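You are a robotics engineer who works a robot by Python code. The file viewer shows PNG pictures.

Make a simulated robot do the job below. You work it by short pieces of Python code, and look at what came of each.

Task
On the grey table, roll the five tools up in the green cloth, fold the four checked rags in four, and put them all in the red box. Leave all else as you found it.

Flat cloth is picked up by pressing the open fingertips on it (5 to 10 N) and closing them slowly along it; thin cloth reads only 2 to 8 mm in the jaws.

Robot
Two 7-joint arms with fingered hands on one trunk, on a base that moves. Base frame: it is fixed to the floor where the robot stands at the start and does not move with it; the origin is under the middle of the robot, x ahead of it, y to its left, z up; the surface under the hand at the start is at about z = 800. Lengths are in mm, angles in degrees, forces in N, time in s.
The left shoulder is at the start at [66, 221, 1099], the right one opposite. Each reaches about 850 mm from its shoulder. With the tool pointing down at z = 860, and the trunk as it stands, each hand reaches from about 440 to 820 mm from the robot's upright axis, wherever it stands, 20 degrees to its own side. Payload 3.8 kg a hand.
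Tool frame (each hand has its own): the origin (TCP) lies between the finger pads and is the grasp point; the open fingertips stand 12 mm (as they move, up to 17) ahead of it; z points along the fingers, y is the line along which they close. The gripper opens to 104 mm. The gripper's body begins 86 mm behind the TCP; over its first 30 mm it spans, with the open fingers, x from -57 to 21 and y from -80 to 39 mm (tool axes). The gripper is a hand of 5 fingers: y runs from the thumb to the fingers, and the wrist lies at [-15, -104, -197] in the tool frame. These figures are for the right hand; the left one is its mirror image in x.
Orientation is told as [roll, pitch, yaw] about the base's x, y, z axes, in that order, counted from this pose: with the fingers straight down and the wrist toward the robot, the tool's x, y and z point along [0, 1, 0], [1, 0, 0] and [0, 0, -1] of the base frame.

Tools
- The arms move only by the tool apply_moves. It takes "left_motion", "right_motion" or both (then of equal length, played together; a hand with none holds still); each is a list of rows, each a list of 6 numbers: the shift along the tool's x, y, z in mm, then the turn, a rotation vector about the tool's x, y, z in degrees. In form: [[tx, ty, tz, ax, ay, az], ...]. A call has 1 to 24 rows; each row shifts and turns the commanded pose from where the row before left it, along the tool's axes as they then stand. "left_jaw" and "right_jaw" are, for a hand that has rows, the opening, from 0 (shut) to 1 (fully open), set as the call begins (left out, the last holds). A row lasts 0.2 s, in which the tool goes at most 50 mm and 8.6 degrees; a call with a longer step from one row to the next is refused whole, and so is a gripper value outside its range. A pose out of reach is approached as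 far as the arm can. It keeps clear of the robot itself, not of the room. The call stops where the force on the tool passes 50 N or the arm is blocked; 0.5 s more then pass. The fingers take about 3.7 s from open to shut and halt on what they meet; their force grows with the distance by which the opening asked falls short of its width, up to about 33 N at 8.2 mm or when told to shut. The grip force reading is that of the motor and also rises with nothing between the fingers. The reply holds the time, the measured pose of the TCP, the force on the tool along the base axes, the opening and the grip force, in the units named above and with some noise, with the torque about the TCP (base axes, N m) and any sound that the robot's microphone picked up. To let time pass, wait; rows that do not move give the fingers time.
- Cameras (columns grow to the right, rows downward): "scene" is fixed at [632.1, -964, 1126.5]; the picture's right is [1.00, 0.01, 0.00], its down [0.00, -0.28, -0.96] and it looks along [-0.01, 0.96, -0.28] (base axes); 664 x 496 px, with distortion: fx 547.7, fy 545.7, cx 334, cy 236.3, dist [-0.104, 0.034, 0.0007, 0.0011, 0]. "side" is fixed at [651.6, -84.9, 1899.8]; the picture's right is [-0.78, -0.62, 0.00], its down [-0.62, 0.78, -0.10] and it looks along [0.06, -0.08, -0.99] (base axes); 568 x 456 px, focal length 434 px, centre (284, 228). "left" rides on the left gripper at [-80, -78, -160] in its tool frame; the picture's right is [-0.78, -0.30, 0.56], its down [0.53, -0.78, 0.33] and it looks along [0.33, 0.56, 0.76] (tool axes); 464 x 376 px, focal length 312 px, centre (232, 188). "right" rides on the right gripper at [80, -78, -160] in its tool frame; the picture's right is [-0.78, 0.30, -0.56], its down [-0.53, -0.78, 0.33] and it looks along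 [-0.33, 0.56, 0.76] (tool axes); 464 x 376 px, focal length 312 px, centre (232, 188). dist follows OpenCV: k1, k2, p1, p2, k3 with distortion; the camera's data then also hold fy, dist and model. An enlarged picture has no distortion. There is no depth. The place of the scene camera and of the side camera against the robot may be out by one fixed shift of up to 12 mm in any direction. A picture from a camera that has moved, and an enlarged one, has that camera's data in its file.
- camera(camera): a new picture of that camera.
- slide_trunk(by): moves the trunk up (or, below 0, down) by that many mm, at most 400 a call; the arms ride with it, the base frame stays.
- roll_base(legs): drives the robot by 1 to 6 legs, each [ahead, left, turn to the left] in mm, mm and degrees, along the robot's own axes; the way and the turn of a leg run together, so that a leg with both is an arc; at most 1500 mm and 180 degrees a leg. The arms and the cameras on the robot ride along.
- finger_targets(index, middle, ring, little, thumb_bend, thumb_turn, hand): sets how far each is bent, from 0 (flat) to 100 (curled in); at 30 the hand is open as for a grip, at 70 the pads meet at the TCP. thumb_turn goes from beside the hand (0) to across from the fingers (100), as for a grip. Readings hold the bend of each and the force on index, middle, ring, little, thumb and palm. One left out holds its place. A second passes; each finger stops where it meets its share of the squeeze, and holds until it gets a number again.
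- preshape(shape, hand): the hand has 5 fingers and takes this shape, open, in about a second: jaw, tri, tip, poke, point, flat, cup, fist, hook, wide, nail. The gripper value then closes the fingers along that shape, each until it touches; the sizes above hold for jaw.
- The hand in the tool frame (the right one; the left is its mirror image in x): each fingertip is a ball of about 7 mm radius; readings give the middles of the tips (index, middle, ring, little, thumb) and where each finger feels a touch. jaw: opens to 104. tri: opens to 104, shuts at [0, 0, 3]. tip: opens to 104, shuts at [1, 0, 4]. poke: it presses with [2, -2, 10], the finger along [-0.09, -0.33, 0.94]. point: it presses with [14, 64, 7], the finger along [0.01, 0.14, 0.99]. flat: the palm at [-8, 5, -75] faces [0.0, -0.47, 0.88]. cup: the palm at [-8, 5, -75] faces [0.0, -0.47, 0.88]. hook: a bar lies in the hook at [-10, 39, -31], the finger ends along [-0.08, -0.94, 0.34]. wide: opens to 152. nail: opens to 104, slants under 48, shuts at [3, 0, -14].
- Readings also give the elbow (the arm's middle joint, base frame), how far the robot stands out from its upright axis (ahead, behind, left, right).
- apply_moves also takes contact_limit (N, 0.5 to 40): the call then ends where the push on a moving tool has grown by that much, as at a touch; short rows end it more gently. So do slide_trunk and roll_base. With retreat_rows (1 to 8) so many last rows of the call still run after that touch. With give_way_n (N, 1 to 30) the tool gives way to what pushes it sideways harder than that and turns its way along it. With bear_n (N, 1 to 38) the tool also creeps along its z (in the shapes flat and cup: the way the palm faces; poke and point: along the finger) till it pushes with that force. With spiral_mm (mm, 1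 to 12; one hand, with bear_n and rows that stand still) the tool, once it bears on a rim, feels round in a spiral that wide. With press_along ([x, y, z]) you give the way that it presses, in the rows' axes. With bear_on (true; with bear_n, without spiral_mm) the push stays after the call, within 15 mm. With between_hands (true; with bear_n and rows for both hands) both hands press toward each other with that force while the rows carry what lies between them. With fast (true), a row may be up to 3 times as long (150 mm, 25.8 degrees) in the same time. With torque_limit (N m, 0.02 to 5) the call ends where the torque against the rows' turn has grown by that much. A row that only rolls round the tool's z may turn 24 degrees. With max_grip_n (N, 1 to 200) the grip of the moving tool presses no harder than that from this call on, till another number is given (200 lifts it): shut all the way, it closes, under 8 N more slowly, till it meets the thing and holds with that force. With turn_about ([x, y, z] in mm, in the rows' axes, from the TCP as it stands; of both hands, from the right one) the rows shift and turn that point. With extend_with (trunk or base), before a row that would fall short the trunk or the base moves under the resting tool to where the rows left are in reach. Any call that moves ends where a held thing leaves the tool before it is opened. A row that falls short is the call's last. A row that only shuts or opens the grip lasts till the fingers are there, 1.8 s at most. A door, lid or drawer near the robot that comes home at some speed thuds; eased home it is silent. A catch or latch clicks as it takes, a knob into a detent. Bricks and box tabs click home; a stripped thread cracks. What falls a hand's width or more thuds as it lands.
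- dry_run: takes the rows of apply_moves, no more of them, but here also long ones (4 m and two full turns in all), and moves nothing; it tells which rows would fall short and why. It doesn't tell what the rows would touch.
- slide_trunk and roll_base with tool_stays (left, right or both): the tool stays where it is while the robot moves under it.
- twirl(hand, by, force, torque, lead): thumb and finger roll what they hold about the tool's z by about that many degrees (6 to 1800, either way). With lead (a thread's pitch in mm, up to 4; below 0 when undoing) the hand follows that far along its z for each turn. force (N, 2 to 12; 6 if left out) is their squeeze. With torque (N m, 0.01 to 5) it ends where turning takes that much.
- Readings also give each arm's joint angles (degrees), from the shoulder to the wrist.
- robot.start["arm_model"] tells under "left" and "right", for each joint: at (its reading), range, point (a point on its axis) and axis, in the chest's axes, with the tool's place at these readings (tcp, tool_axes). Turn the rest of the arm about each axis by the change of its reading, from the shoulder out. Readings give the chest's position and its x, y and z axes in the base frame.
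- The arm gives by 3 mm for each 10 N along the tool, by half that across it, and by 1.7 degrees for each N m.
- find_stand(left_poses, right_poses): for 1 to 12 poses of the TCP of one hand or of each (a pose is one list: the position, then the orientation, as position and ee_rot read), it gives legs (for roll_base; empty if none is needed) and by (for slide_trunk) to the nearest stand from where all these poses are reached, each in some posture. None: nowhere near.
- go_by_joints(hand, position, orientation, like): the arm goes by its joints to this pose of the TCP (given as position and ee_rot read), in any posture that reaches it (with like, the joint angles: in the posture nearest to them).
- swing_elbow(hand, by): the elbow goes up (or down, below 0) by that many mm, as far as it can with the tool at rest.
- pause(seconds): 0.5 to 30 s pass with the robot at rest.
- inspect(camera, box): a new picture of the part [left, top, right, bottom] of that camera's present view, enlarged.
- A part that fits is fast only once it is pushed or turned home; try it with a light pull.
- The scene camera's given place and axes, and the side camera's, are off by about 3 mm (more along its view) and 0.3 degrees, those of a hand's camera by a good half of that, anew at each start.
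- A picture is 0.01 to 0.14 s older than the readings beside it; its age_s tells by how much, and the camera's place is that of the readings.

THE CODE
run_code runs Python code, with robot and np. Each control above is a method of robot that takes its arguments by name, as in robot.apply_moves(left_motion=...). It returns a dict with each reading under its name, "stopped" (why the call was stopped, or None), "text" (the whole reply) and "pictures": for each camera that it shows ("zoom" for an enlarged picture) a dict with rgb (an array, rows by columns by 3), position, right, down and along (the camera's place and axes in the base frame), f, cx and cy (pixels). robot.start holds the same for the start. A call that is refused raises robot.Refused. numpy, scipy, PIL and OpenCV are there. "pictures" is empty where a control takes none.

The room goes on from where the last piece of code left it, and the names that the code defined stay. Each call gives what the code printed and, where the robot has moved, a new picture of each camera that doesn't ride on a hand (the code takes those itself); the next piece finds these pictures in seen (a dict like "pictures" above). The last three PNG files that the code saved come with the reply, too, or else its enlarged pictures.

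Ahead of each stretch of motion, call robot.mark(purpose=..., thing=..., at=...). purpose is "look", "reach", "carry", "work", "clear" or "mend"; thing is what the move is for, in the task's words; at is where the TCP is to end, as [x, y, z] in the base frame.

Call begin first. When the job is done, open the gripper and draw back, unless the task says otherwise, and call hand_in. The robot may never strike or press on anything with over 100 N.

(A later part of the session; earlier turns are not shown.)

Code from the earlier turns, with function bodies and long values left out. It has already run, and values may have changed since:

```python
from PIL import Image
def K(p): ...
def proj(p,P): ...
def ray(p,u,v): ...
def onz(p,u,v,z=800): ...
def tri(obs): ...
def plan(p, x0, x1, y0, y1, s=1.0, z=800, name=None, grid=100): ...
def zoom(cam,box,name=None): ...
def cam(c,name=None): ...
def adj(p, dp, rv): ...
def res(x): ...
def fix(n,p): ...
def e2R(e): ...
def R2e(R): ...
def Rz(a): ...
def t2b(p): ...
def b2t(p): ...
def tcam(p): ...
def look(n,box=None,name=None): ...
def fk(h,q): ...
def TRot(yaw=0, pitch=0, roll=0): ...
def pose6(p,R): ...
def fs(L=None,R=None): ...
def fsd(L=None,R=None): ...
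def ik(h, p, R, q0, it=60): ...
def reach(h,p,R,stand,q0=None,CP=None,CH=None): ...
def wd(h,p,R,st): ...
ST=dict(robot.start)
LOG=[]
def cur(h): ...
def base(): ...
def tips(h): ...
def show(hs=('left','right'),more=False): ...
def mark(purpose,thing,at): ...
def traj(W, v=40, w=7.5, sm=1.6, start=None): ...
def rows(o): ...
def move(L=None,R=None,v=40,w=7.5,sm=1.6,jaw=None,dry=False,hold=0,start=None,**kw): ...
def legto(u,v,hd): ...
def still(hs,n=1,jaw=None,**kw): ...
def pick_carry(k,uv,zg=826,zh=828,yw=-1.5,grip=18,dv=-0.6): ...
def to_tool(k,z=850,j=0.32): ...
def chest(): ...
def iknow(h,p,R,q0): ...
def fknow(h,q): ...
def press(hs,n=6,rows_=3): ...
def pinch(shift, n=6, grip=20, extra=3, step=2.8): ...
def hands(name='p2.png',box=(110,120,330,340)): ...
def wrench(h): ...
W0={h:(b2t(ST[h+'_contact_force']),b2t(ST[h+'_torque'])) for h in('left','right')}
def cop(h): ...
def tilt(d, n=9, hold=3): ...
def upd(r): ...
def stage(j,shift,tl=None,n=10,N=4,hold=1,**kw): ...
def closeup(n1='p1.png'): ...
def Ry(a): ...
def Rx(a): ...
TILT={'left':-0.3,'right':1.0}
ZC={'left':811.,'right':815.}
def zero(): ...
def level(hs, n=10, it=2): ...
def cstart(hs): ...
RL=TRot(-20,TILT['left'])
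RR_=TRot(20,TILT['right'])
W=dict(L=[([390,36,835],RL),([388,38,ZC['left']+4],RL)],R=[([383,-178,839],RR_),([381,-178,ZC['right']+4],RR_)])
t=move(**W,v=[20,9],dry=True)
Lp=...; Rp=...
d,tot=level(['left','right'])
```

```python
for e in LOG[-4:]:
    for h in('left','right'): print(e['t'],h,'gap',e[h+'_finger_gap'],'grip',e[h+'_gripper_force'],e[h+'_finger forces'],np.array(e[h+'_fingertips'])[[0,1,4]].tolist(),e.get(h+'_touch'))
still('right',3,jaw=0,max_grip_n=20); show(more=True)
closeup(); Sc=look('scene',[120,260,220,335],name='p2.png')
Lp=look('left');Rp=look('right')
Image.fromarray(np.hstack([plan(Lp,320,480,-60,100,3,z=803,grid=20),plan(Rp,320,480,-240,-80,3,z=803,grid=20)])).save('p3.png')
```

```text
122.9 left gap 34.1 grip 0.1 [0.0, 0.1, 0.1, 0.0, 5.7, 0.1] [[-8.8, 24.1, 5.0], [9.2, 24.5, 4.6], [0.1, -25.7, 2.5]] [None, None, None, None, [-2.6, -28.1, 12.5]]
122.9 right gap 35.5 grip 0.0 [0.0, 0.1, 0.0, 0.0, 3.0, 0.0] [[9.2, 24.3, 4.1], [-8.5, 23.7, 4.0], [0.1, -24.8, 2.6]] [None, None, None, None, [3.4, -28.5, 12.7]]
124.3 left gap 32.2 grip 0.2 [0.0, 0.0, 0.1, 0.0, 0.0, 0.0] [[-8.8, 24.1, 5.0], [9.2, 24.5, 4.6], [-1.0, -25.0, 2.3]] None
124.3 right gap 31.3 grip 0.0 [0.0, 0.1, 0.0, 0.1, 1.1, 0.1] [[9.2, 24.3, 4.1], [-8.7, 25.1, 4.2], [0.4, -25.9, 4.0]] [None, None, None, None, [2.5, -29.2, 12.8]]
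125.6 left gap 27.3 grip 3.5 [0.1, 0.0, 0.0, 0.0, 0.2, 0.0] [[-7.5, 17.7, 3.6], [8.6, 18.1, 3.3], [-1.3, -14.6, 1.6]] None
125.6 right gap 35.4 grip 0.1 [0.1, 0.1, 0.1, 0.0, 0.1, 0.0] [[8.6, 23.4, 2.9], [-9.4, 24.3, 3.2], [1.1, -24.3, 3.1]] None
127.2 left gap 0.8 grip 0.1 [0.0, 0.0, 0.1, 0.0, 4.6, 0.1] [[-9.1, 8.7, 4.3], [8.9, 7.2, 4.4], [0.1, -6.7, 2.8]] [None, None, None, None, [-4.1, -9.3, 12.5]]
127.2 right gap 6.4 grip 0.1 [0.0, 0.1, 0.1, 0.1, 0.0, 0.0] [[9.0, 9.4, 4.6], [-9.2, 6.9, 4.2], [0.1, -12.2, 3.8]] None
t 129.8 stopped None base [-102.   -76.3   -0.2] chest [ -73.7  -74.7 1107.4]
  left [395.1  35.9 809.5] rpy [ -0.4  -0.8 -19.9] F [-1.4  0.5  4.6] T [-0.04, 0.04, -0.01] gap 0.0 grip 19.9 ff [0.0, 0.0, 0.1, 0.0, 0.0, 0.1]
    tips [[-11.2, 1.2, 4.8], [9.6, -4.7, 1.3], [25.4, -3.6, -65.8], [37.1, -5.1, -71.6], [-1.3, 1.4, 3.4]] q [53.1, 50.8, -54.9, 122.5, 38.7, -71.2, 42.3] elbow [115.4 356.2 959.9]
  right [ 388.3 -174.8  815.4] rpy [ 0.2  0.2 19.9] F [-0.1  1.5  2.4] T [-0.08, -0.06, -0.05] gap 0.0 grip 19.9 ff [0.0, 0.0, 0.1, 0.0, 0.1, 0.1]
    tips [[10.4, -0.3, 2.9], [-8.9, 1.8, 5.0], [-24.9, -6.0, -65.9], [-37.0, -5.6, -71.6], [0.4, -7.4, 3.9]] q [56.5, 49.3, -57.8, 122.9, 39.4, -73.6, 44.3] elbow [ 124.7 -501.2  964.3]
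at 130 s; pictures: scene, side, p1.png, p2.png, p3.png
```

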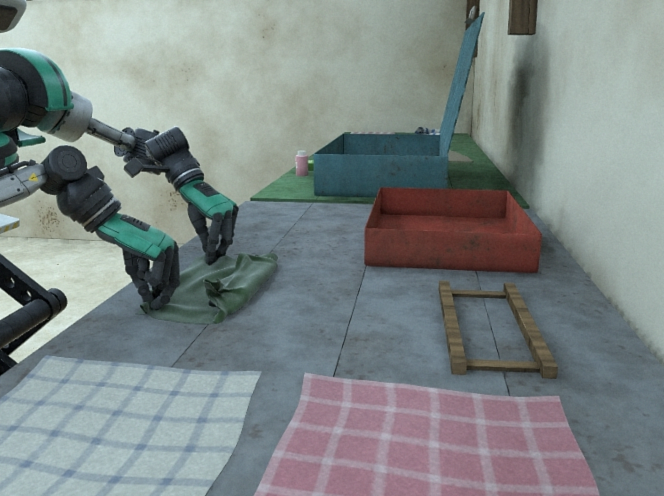

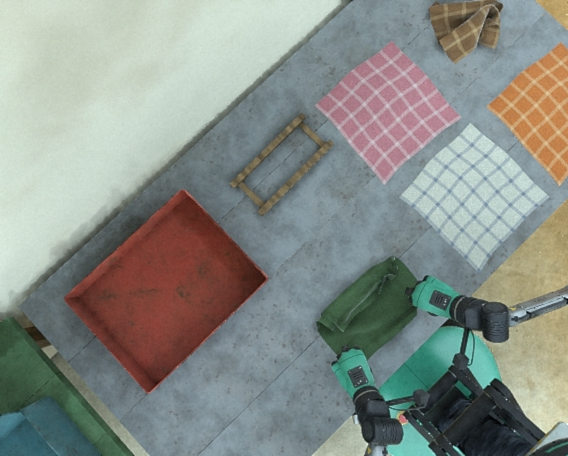

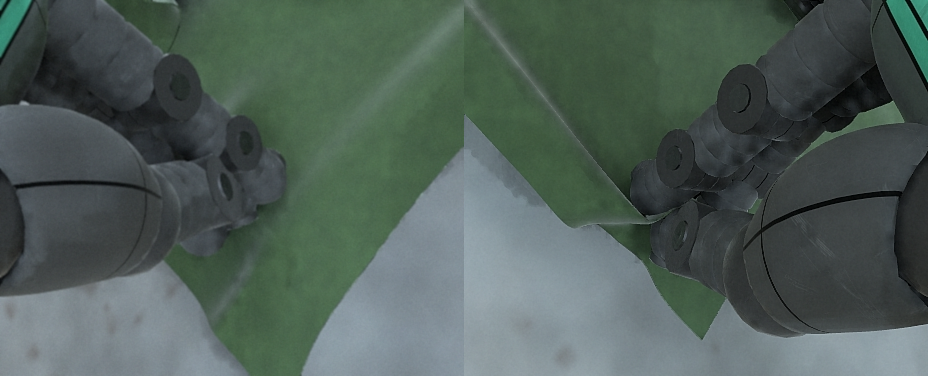

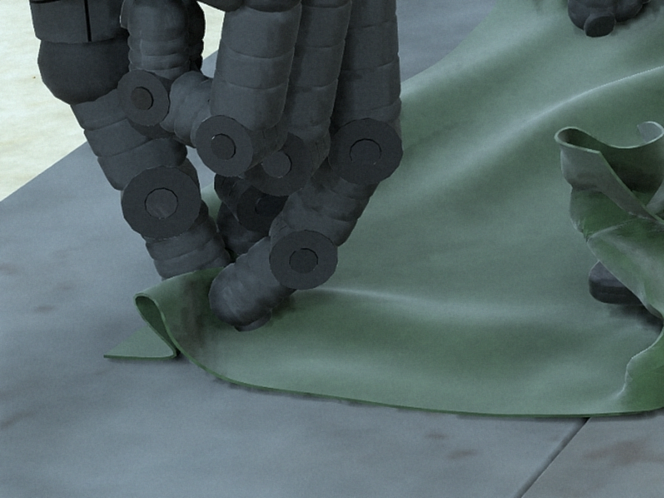

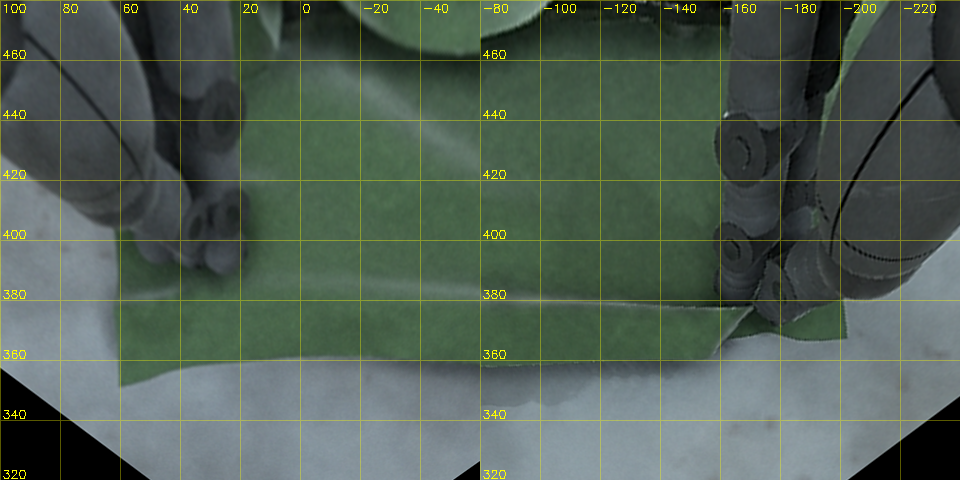

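```python
mark('mend','the green cloth (pinch near edge, left)',[400,34,811])
RL=TRot(-20,-1.0)
move(L=[([394,36,821],RL)],v=9,sm=0.7,jaw=0.2,start=cstart(['left']))
move(L=[([392,37,814],RL)],v=2,sm=0.7,jaw=0.44,hold=1); show('left')
W0['left']=(b2t(ST['left_contact_force']),b2t(ST['left_torque']))
press(['left'],9,4); show('left'); print(cop('left'),ST.get('left_touch'),tips('left')[[0,1,4]])
Lp=look('left'); plan(Lp,320,480,-60,100,3,z=803,grid=20,name='p1.png');
```

```text
t 132.3 stopped None base [-102.   -76.3   -0.2] chest [ -73.2  -74.7 1107.4]
  left [391.4  37.  813.7] rpy [ -0.3   0.9 -20.3] F [ 0.2  0.2 -0.2] T [-0.04, 0.0, -0.02] gap 46.0 grip 0.2 ff [0.0, 0.1, 0.0, 0.0, 0.0, 0.0]
t 133.7 stopped None base [-102.   -76.3   -0.2] chest [ -74.   -75.  1107.3]
  left [392.3  36.5 810. ] rpy [ -0.3   0.3 -20.4] F [-0.8  0.6 10. ] T [-0.05, -0.1, 0.01] gap 46.4 grip 0.1 ff [0.0, 0.0, 0.1, 0.0, 0.1, 0.0]
(np.float64(10.2), array([ 3., 10.])) None [[416.3  19.5 806.1]
 [422.9  34.8 806.1]
 [362.5  47.5 807.1]]
at 134 s; pictures: scene, side, p1.png
```

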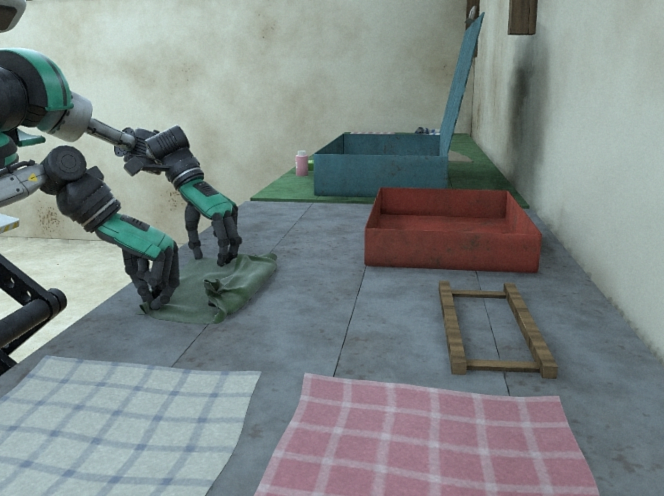

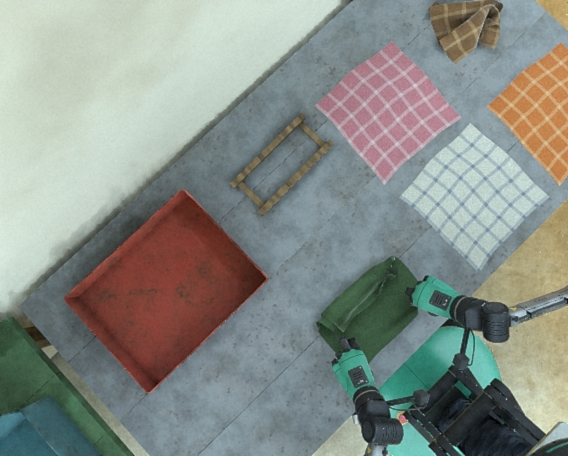

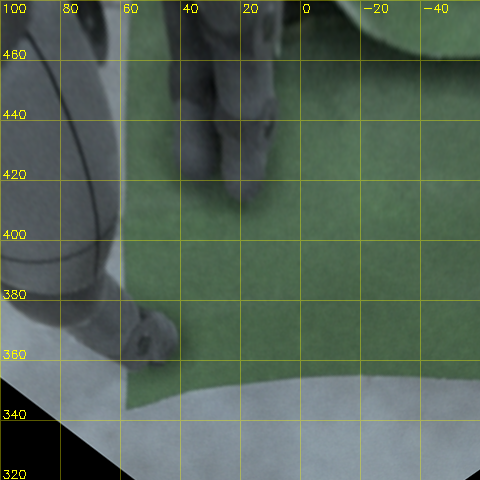

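```python
mark('work','the green cloth (pinch near edge, left)',[402,35,810])
stage(0.24,{'left':[9,-2,0]},n=10,N=4,hold=0)
stage(0,{'left':[1,0,0]},n=7,N=2,hold=2,max_grip_n=20)
closeup(); Sc=look('scene',[130,230,280,335],name='p2.png')
```

```text
t 135.0 stopped None base [-102.   -76.3   -0.2] chest [ -73.2  -75.2 1107.3]
  left [401.9  34.1 808.3] rpy [ -0.4   0.6 -20.3] F [ 1.3 -0.8  5.2] T [-0.1, -0.1, 0.01] gap 20.2 grip 4.7 ff [0.0, 0.0, 0.0, 0.1, 0.0, 0.1]
left (np.float64(5.4), array([-3., 22.])) None [[-8.1, 11.2, 1.4], [9.3, 11.3, 1.1], [-1.6, -4.8, -0.7]]
t 136.9 stopped None base [-102.   -76.2   -0.2] chest [ -73.8  -75.  1107.4]
  left [402.3  34.7 809.6] rpy [ -0.4   0.4 -20.3] F [0.2 0.7 8.5] T [-0.08, -0.07, 0.0] gap 5.6 grip 20.2 ff [1.0, 0.1, 0.0, 0.0, 0.0, 0.0]
left (np.float64(8.7), array([-1., 10.])) [[-5.1, 9.5, 12.0], None, None, None, None] [[-10.0, 9.1, 2.8], [9.6, 5.1, 1.2], [-1.9, -3.0, 0.6]]
at 137 s; pictures: scene, side, p1.png, p2.png
```

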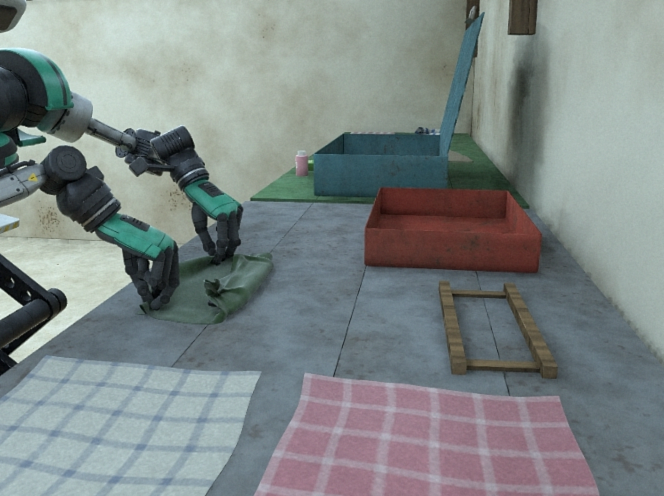

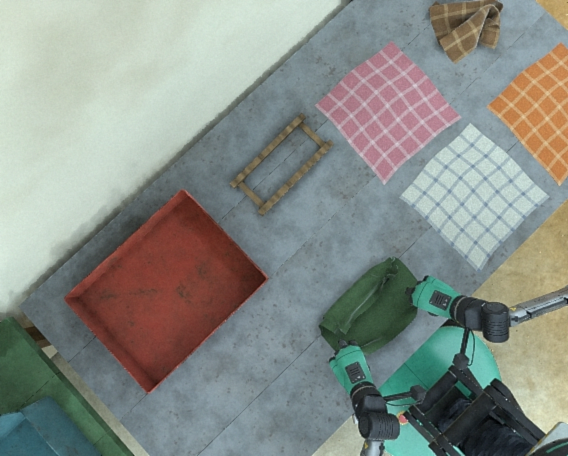

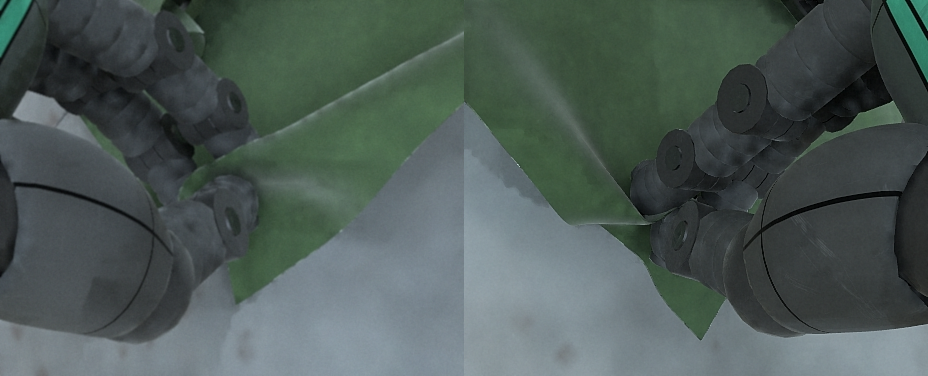

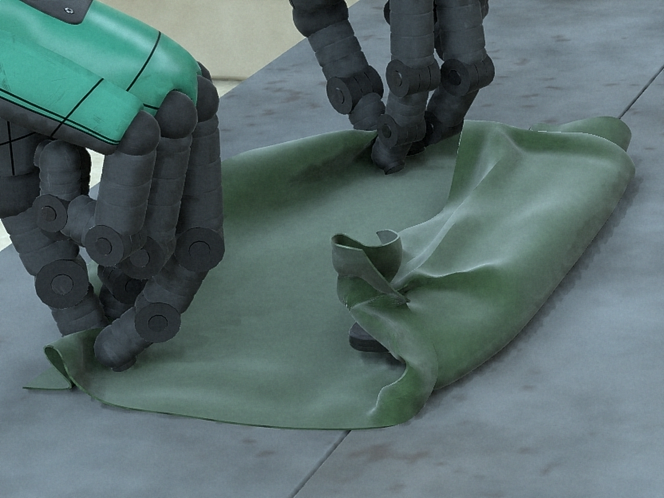

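```python
mark('work','roll the tools up in the green cloth',[532,-177,832])
RL=TRot(-20);RR_=TRot(20)
W=dict(L=[([410,35,840],RL),([445,35,868],Ry(10)@RL),([485,35,864],Ry(25)@RL),([516,35,838],Ry(38)@RL)],
       R=[([398,-176,850],RR_),([442,-177,884],Ry(10)@RR_),([492,-177,876],Ry(25)@RR_),([528,-177,842],Ry(38)@RR_)])
t=move(**W,v=16,w=6,dry=True)
if 'short' not in t: move(**W,v=16,w=6,start=cstart(['left','right'])); show()
Lp=look('left');Rp=look('right');Image.fromarray(np.hstack([Lp['rgb'],Rp['rgb']])).save('p1.png')
Sc=look('scene',[160,230,310,342],name='p2.png')
Sd=look('side',[270,200,450,380]); plan(Sd,320,640,-250,100,2.5,z=820,name='p3.png',grid=20);
```

```text
14 rows: ['every row is in reach']
t 140.3 stopped None base [-102.   -76.3   -0.2] chest [ -72.7  -75.2 1107.4]
  left [515.9  35.3 838.4] rpy [-14.9  35.8 -24.7] F [ 0.3 -0.4 -0.3] T [-0.04, 0.07, -0.02] gap 0.0 grip 20.4 ff [0.0, 0.0, 0.1, 0.0, 0.1, 0.0]
  right [ 528.5 -177.2  841.9] rpy [15.1 35.2 25.1] F [-1.1  0.7 -0.2] T [-0.06, -0.15, -0.02] gap 0.0 grip 20.3 ff [0.0, 0.1, 0.1, 0.0, 0.0, 0.1]
at 143 s; pictures: scene, side, p1.png, p2.png, p3.png
```

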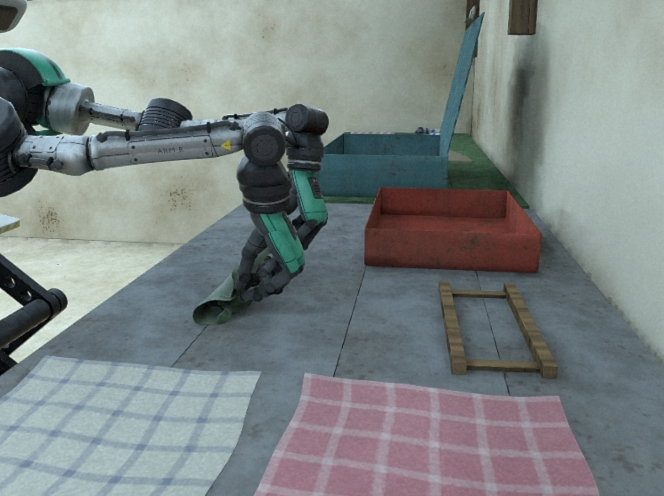

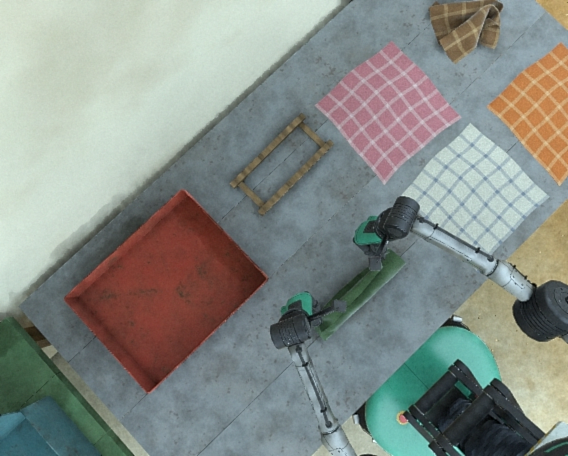

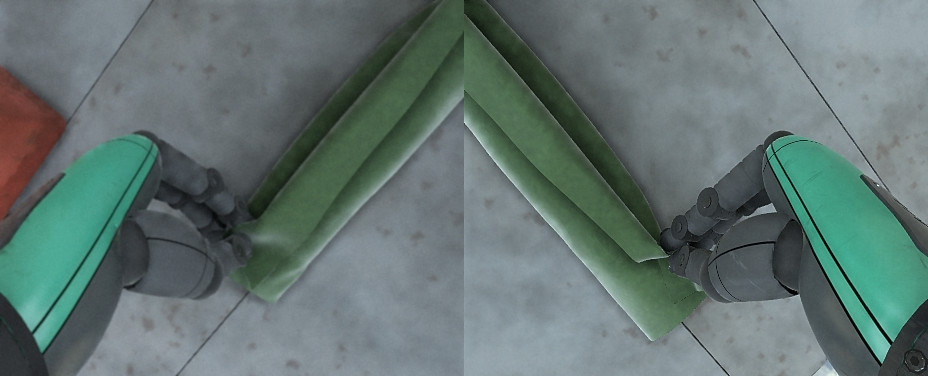

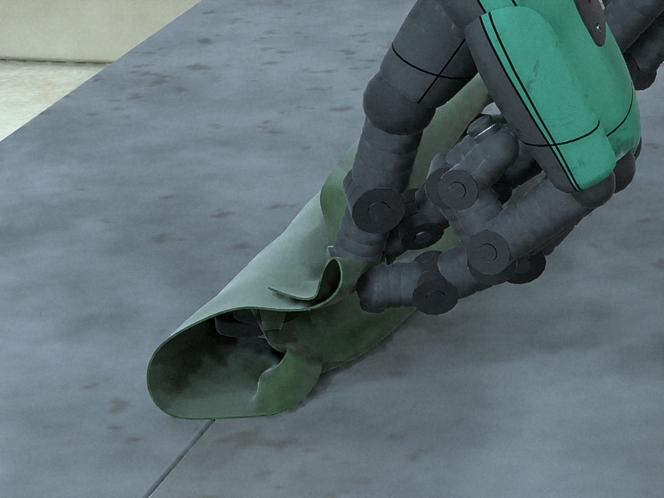

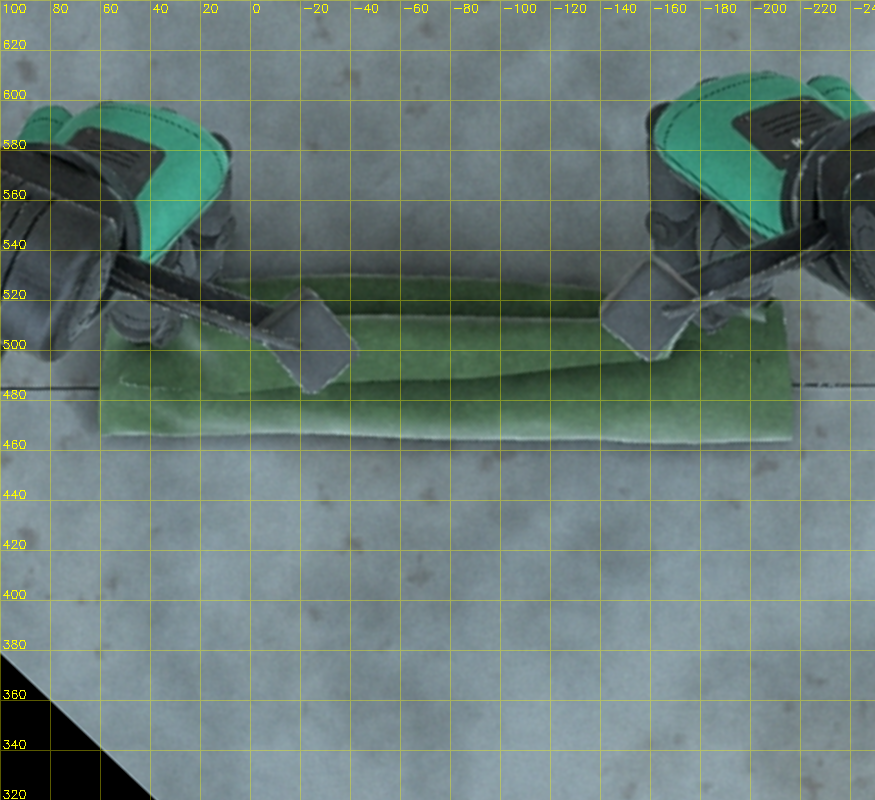

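```python
move(L=[([526,36,835],None),([534,36,828],None)],R=[([538,-178,838],None),([545,-178,830],None)],v=6); show()
Sc0=look('scene',[170,240,310,345])
move(L=[([536,36,833],Ry(25)@TRot(-20))],R=[([547,-178,835],Ry(25)@TRot(20))],v=3,w=3.5,jaw=0.26,hold=1); show()
Lp=look('left');Rp=look('right');Image.fromarray(np.hstack([Lp['rgb'],Rp['rgb']])).save('p1.png')
Sc=look('scene',[170,240,310,345]); Image.fromarray(np.hstack([Sc0['rgb'],Sc['rgb']])).save('p2.png')
Sd=look('side',[270,200,450,380]); plan(Sd,420,640,-250,100,2.5,z=820,name='p3.png',grid=20);
```

```text
t 147.4 stopped None base [-102.   -76.3   -0.2] chest [ -73.   -74.8 1108.2]
  left [527.8  35.7 832.2] rpy [-14.8  35.8 -24.7] F [ 0.4 -0.7 -0.4] T [-0.04, 0.11, -0.03] gap 0.0 grip 20.3 ff [0.1, 0.0, 0.0, 0.1, 0.0, 0.1]
  right [ 535.  -177.7  838.2] rpy [15.  35.2 25.1] F [-1.   0.9  0.1] T [-0.08, -0.16, -0.02] gap 0.0 grip 19.9 ff [0.1, 0.1, 0.0, 0.0, 0.0, 0.1]
t 149.3 stopped None base [-102.   -76.3   -0.2] chest [ -72.9  -75.  1107.4]
  left [536.7  36.7 832.9] rpy [ -9.   23.5 -21.9] F [ 0.5  0.1 -0.4] T [-0.04, 0.07, -0.02] gap 29.4 grip 0.1 ff [0.1, 0.0, 0.0, 0.0, 0.0, 0.0]
  right [ 547.3 -177.9  834.5] rpy [ 9.3 23.7 21.7] F [-0.7  0.3 -0.2] T [-0.03, -0.1, -0.03] gap 28.5 grip 0.0 ff [0.0, 0.1, 0.1, 0.1, 0.1, 0.0]
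at 149 s; pictures: scene, side, p1.png, p2.png, p3.png
```

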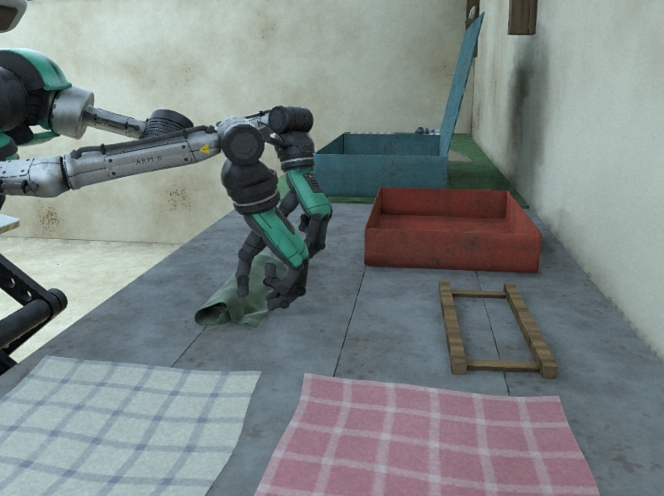

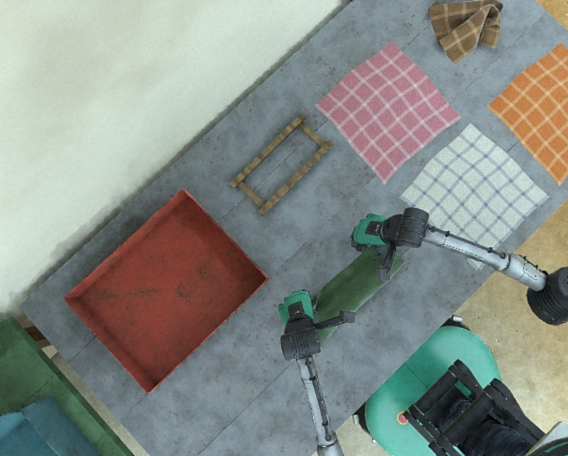

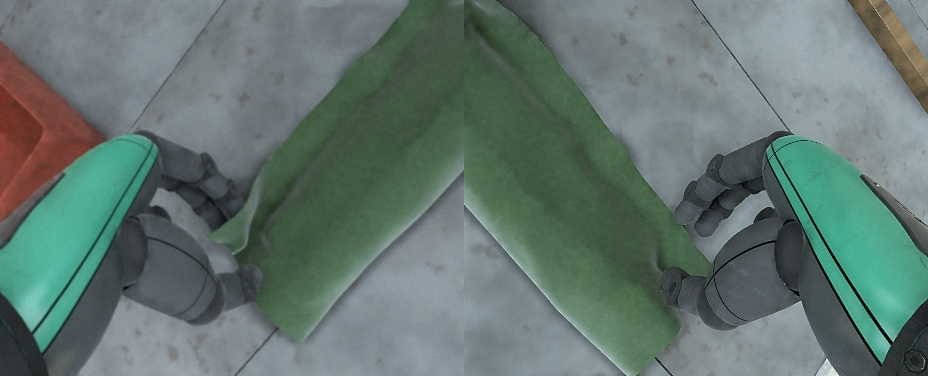

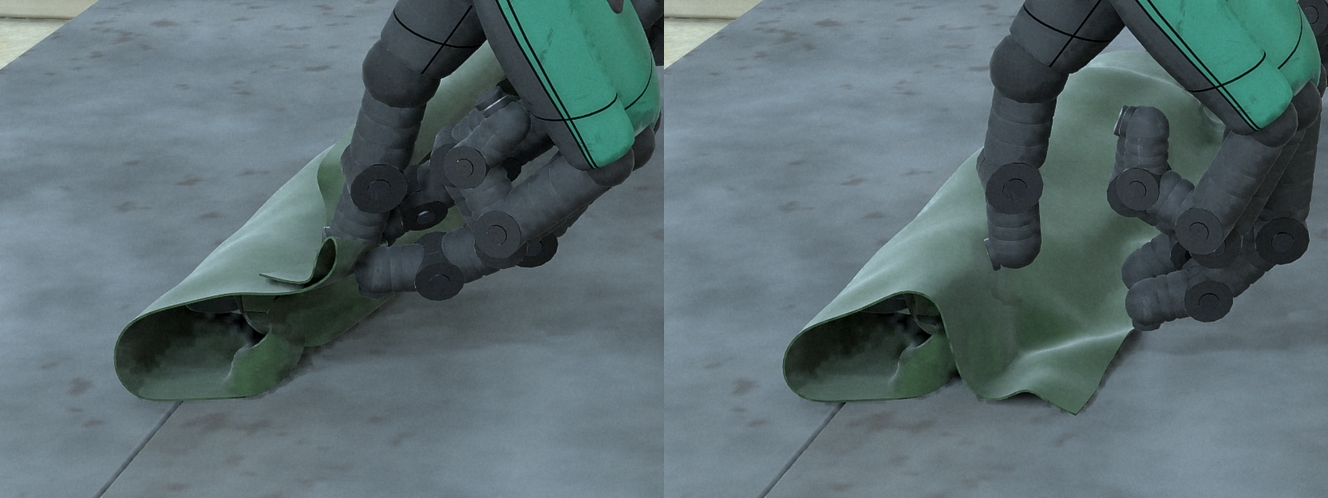

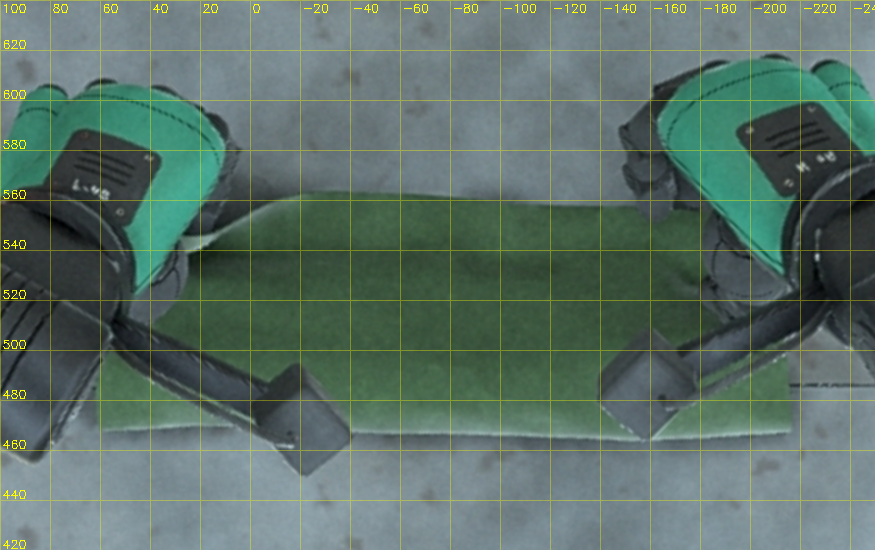

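```python
mark('reach','the roll (green cloth with the tools)',[499,-76,813])
W=dict(L=[([548,36,862],Ry(12)@TRot(-18)),([505,-60,880],TRot(-3)),([499,-76,862],TRot(0))],
       R=[([556,-182,866],Ry(12)@TRot(20)),([480,-300,905],TRot(20)),([450,-335,910],TRot(20))])
t=move(**W,v=[14,28,20],dry=True)
if 'short' not in t: move(**W,v=[14,28,20],jaw={'left':0.78,'right':0.44}); show()
Lp=look('left');Rp=look('right');Image.fromarray(np.hstack([Lp['rgb'],Rp['rgb']])).save('p1.png')
Sc=look('scene',[170,240,310,345],name='p2.png')
Sd=look('side',[270,200,450,380]); plan(Sd,420,640,-250,100,2.5,z=815,name='p3.png',grid=20);
```

```text
12 rows: ['every row is in reach']
t 152.5 stopped None base [-102.   -76.3   -0.2] chest [ -72.7  -75.1 1107. ]
  left [499.2 -76.4 862.3] rpy [0.1 0.1 0. ] F [0.1 0.3 0.2] T [-0.04, 0.01, -0.02] gap 80.1 grip 0.0 ff [0.0, 0.0, 0.0, 0.0, 0.0, 0.0]
  right [ 449.5 -334.9  911.1] rpy [-0.2 -0.3 20. ] F [-1.   0.1 -0.1] T [-0.0, -0.13, -0.04] gap 45.2 grip 0.0 ff [0.0, 0.1, 0.0, 0.1, 0.0, 0.1]
at 152 s; pictures: scene, side, p1.png, p2.png, p3.png
```

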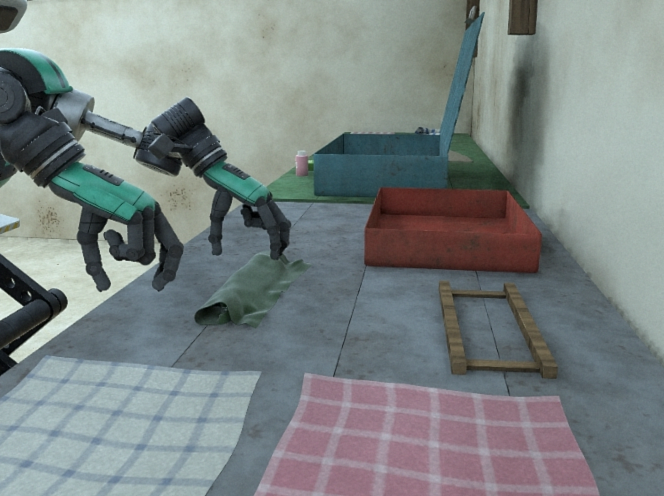

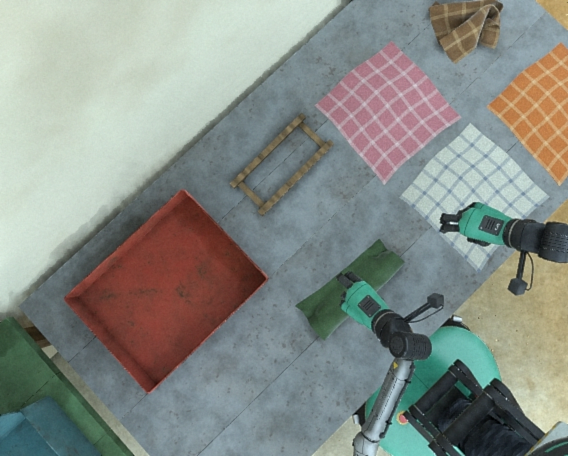

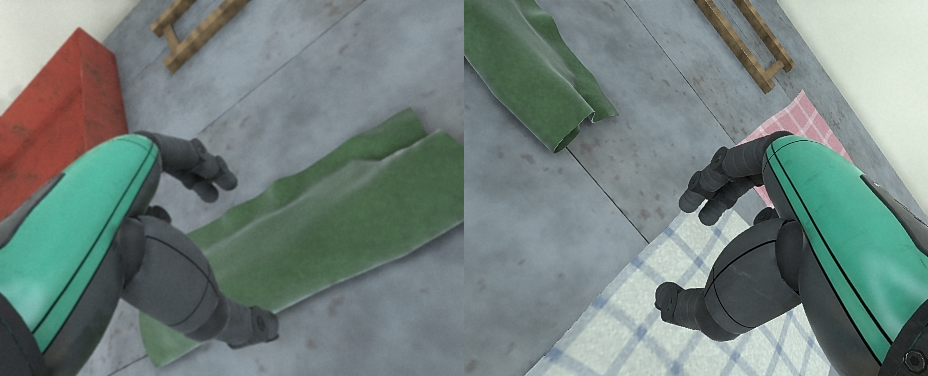

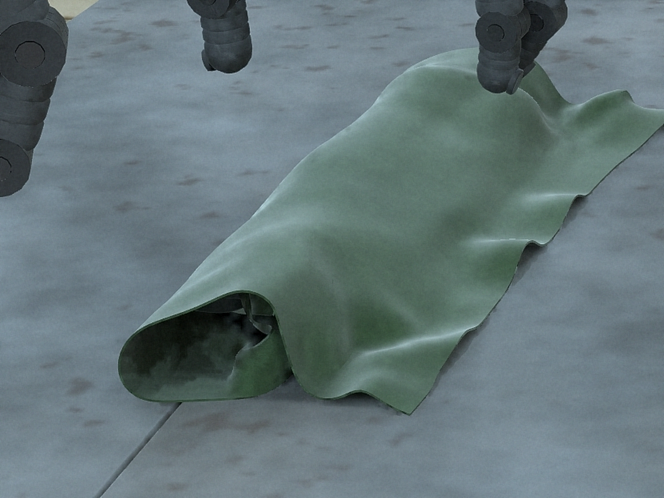

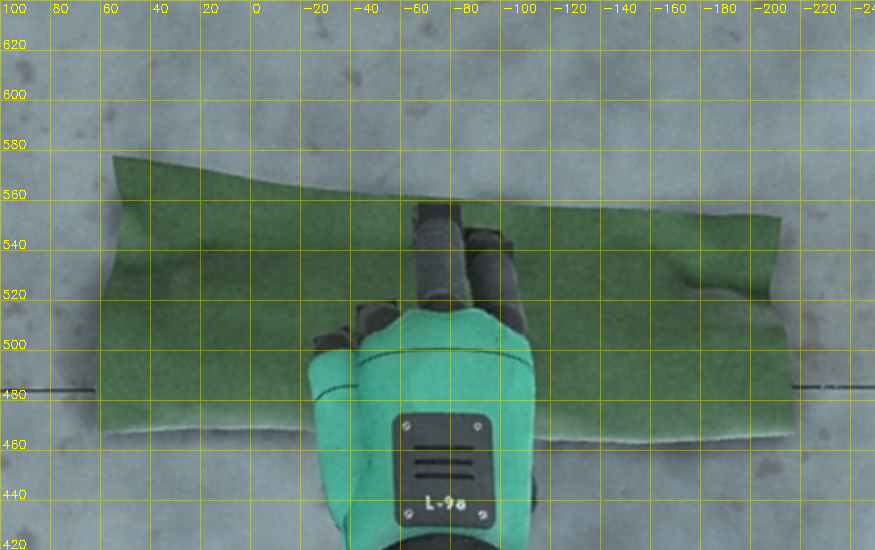

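```python
move(L=[([498,-76,814],TRot(-1))],v=12); show('left'); zero()
still('left',12,jaw=0,max_grip_n=20); show('left',True); print(ST.get('left_touch'))
Lp=look('left');Rp=look('right');Image.fromarray(np.hstack([Lp['rgb'],Rp['rgb']])).save('p1.png')
Sc=look('scene',[170,240,310,345],name='p2.png')
Sd=look('side',[270,200,450,380]); plan(Sd,420,640,-250,100,2.5,z=815,name='p3.png',grid=20);
```

```text
t 154.1 stopped None base [-102.   -76.3   -0.2] chest [ -72.8  -75.2 1107.1]
  left [497.5 -76.6 813.9] rpy [ 0.1  0.1 -1. ] F [0.1 0.2 0.2] T [-0.04, 0.02, -0.02] gap 80.1 grip 0.1 ff [0.0, 0.1, 0.1, 0.0, 0.1, 0.1]
t 159.1 stopped None base [-102.   -76.3   -0.2] chest [ -73.6  -75.3 1107.2]
  left [498.1 -77.8 820.8] rpy [-0.2 -0.4 -1. ] F [ 1.1 -1.4  9.2] T [0.0, -0.01, -0.02] gap 12.9 grip 19.8 ff [9.1, 16.6, 0.0, 0.0, 22.9, 0.1]
    tips [[-8.1, 8.2, 3.9], [10.2, 11.9, 3.8], [24.9, -4.4, -66.3], [37.1, -5.4, -69.9], [2.1, -25.5, 2.7]] q [70.8, 18.9, -65.9, 90.1, 28.4, -82.6, 59.9] elbow [218.7 214.4 965. ]
[[-10.9, 8.3, 11.1], [12.8, 9.6, 11.0], None, None, [7.0, -28.4, 11.1]]
at 162 s; pictures: scene, side, p1.png, p2.png, p3.png
```

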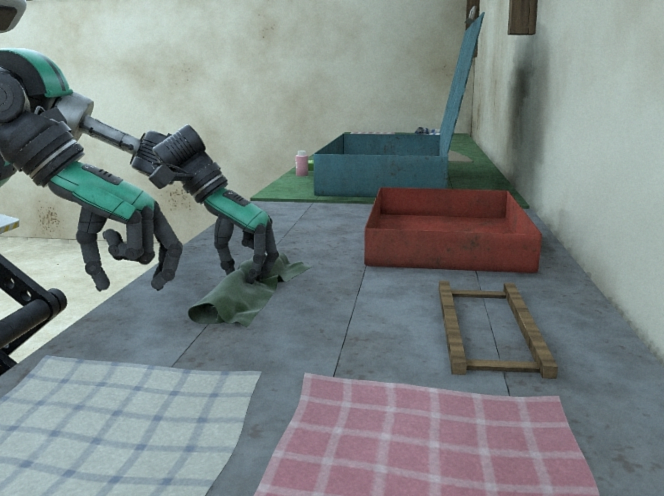

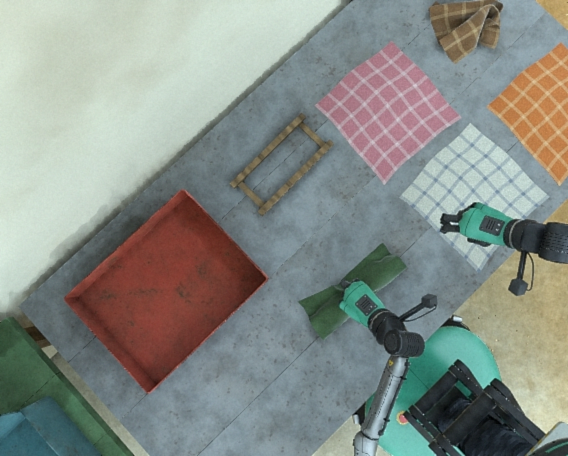

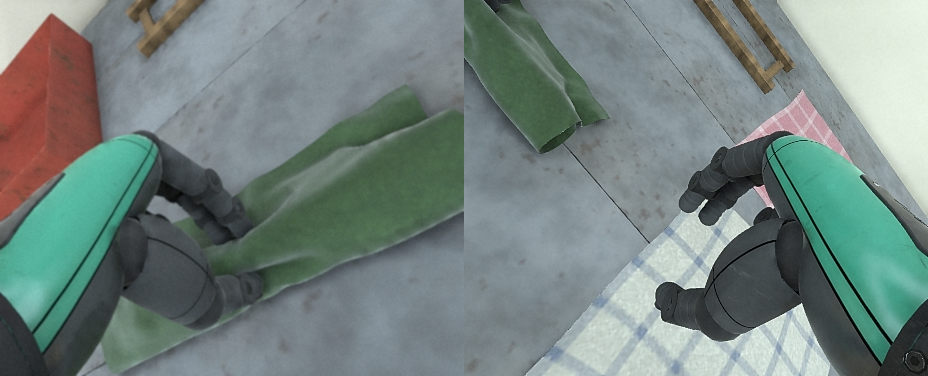

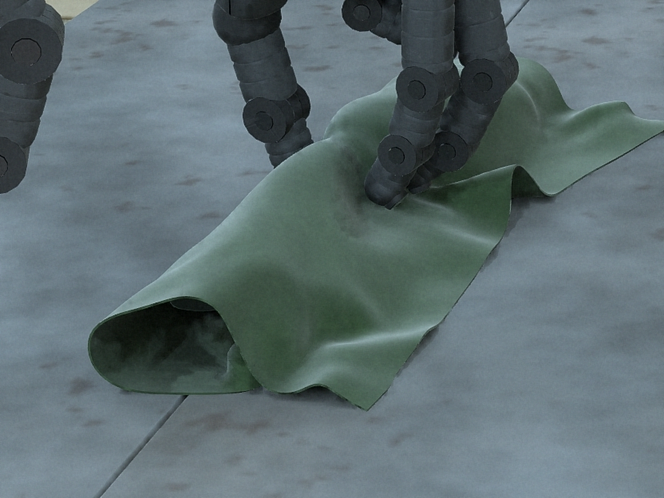

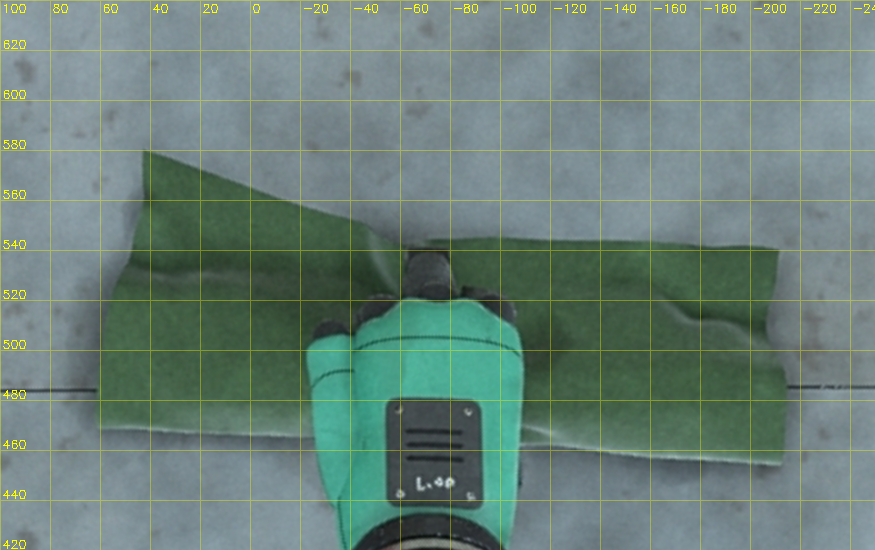

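```python
mark('work','roll the tools up in the green cloth (onto the tail)',[480,-76,850])
p,R=cur('left')
move(L=[([497,-77,836],TRot(-1))],v=5,start=cstart(['left']),hold=2); show('left',True); print(ST.get('left_touch'),ST.get('left_mean force'))
Lp=look('left');Rp=look('right');Image.fromarray(np.hstack([Lp['rgb'],Rp['rgb']])).save('p1.png')
Sc=look('scene',[170,230,310,335],name='p2.png')
```

```text
t 164.6 stopped None base [-102.   -76.3   -0.2] chest [ -72.6  -75.  1107. ]
  left [497.3 -75.3 835.9] rpy [ 0.  0. -1.] F [ 0.   0.  -0.2] T [-0.02, -0.03, 0.0] gap 0.0 grip 20.1 ff [0.1, 0.0, 0.0, 0.0, 0.1, 0.0]
    tips [[-11.2, -2.0, 2.4], [7.9, 0.5, 2.9], [24.9, -4.4, -66.3], [37.1, -5.4, -69.9], [-1.1, -11.7, 2.9]] q [71.8, 19.0, -64.8, 91.1, 29.6, -84.8, 59.1] elbow [221.6 215.7 970. ]
None [-0.08, 0.12, -0.19]
at 165 s; pictures: scene, side, p1.png, p2.png
```

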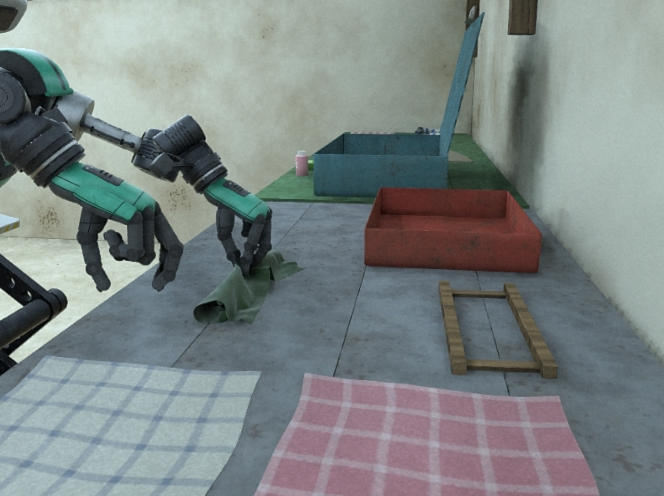

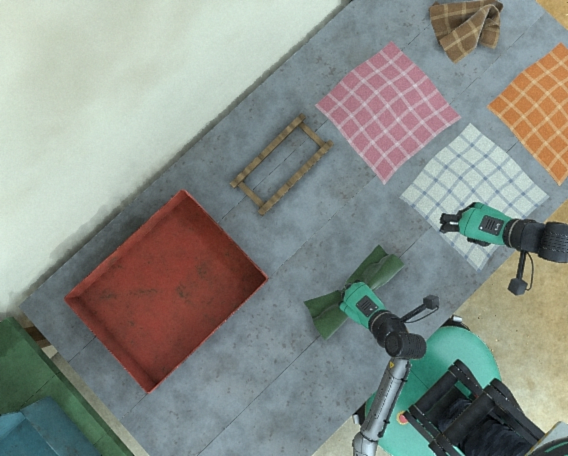

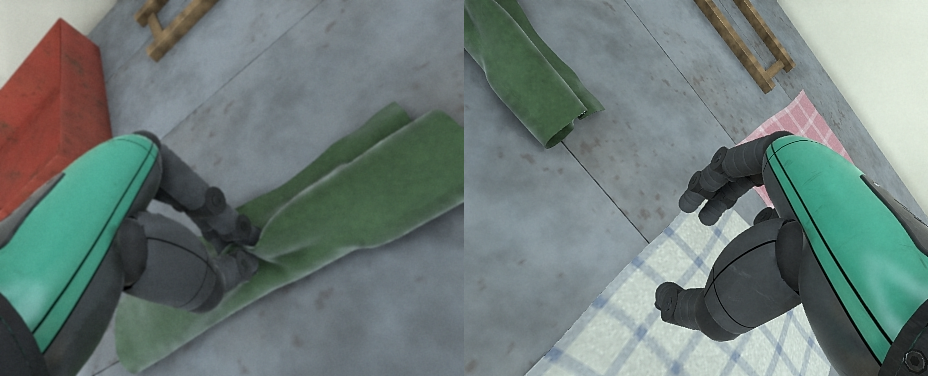

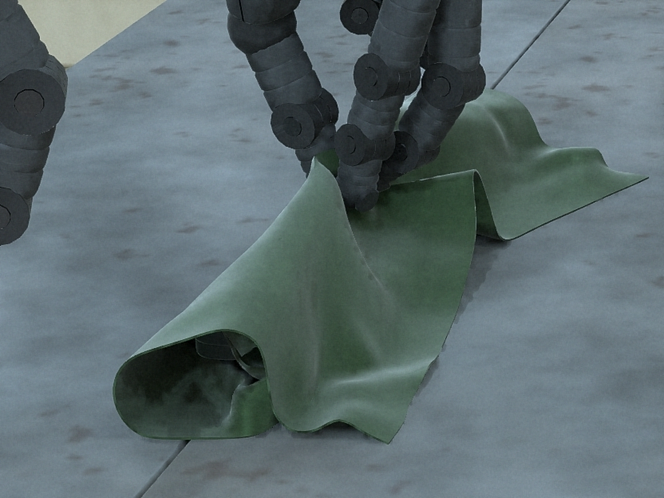

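```python
mark('mend','the roll (green cloth with the tools)',[495,-76,810])
move(L=[([495,-76,840],TRot(-1))],v=1,sm=0.6,jaw=0.68,hold=5); show('left')
Lp=look('left');Rp=look('right',[0,20,200,182]);Image.fromarray(np.hstack([Lp['rgb'],Rp['rgb']])).save('p1.png')
Sc=look('scene',[170,230,310,335]);Sc2=look('scene',[185,285,255,335]);Image.fromarray(np.hstack([Sc['rgb'],Sc2['rgb']])).save('p2.png')
Sd=look('side',[270,200,450,380]); plan(Sd,420,640,-250,100,2.5,z=812,name='p3.png',grid=20);
```

```text
t 168.0 stopped None base [-102.   -76.3   -0.2] chest [ -72.7  -75.  1107. ]
  left [494.9 -76.2 839.3] rpy [ 0.  0. -1.] F [-0.   0.1 -0.2] T [-0.02, -0.02, 0.0] gap 69.9 grip 0.0 ff [0.0, 0.0, 0.0, 0.0, 0.1, 0.1]
at 168 s; pictures: scene, side, p1.png, p2.png, p3.png
```

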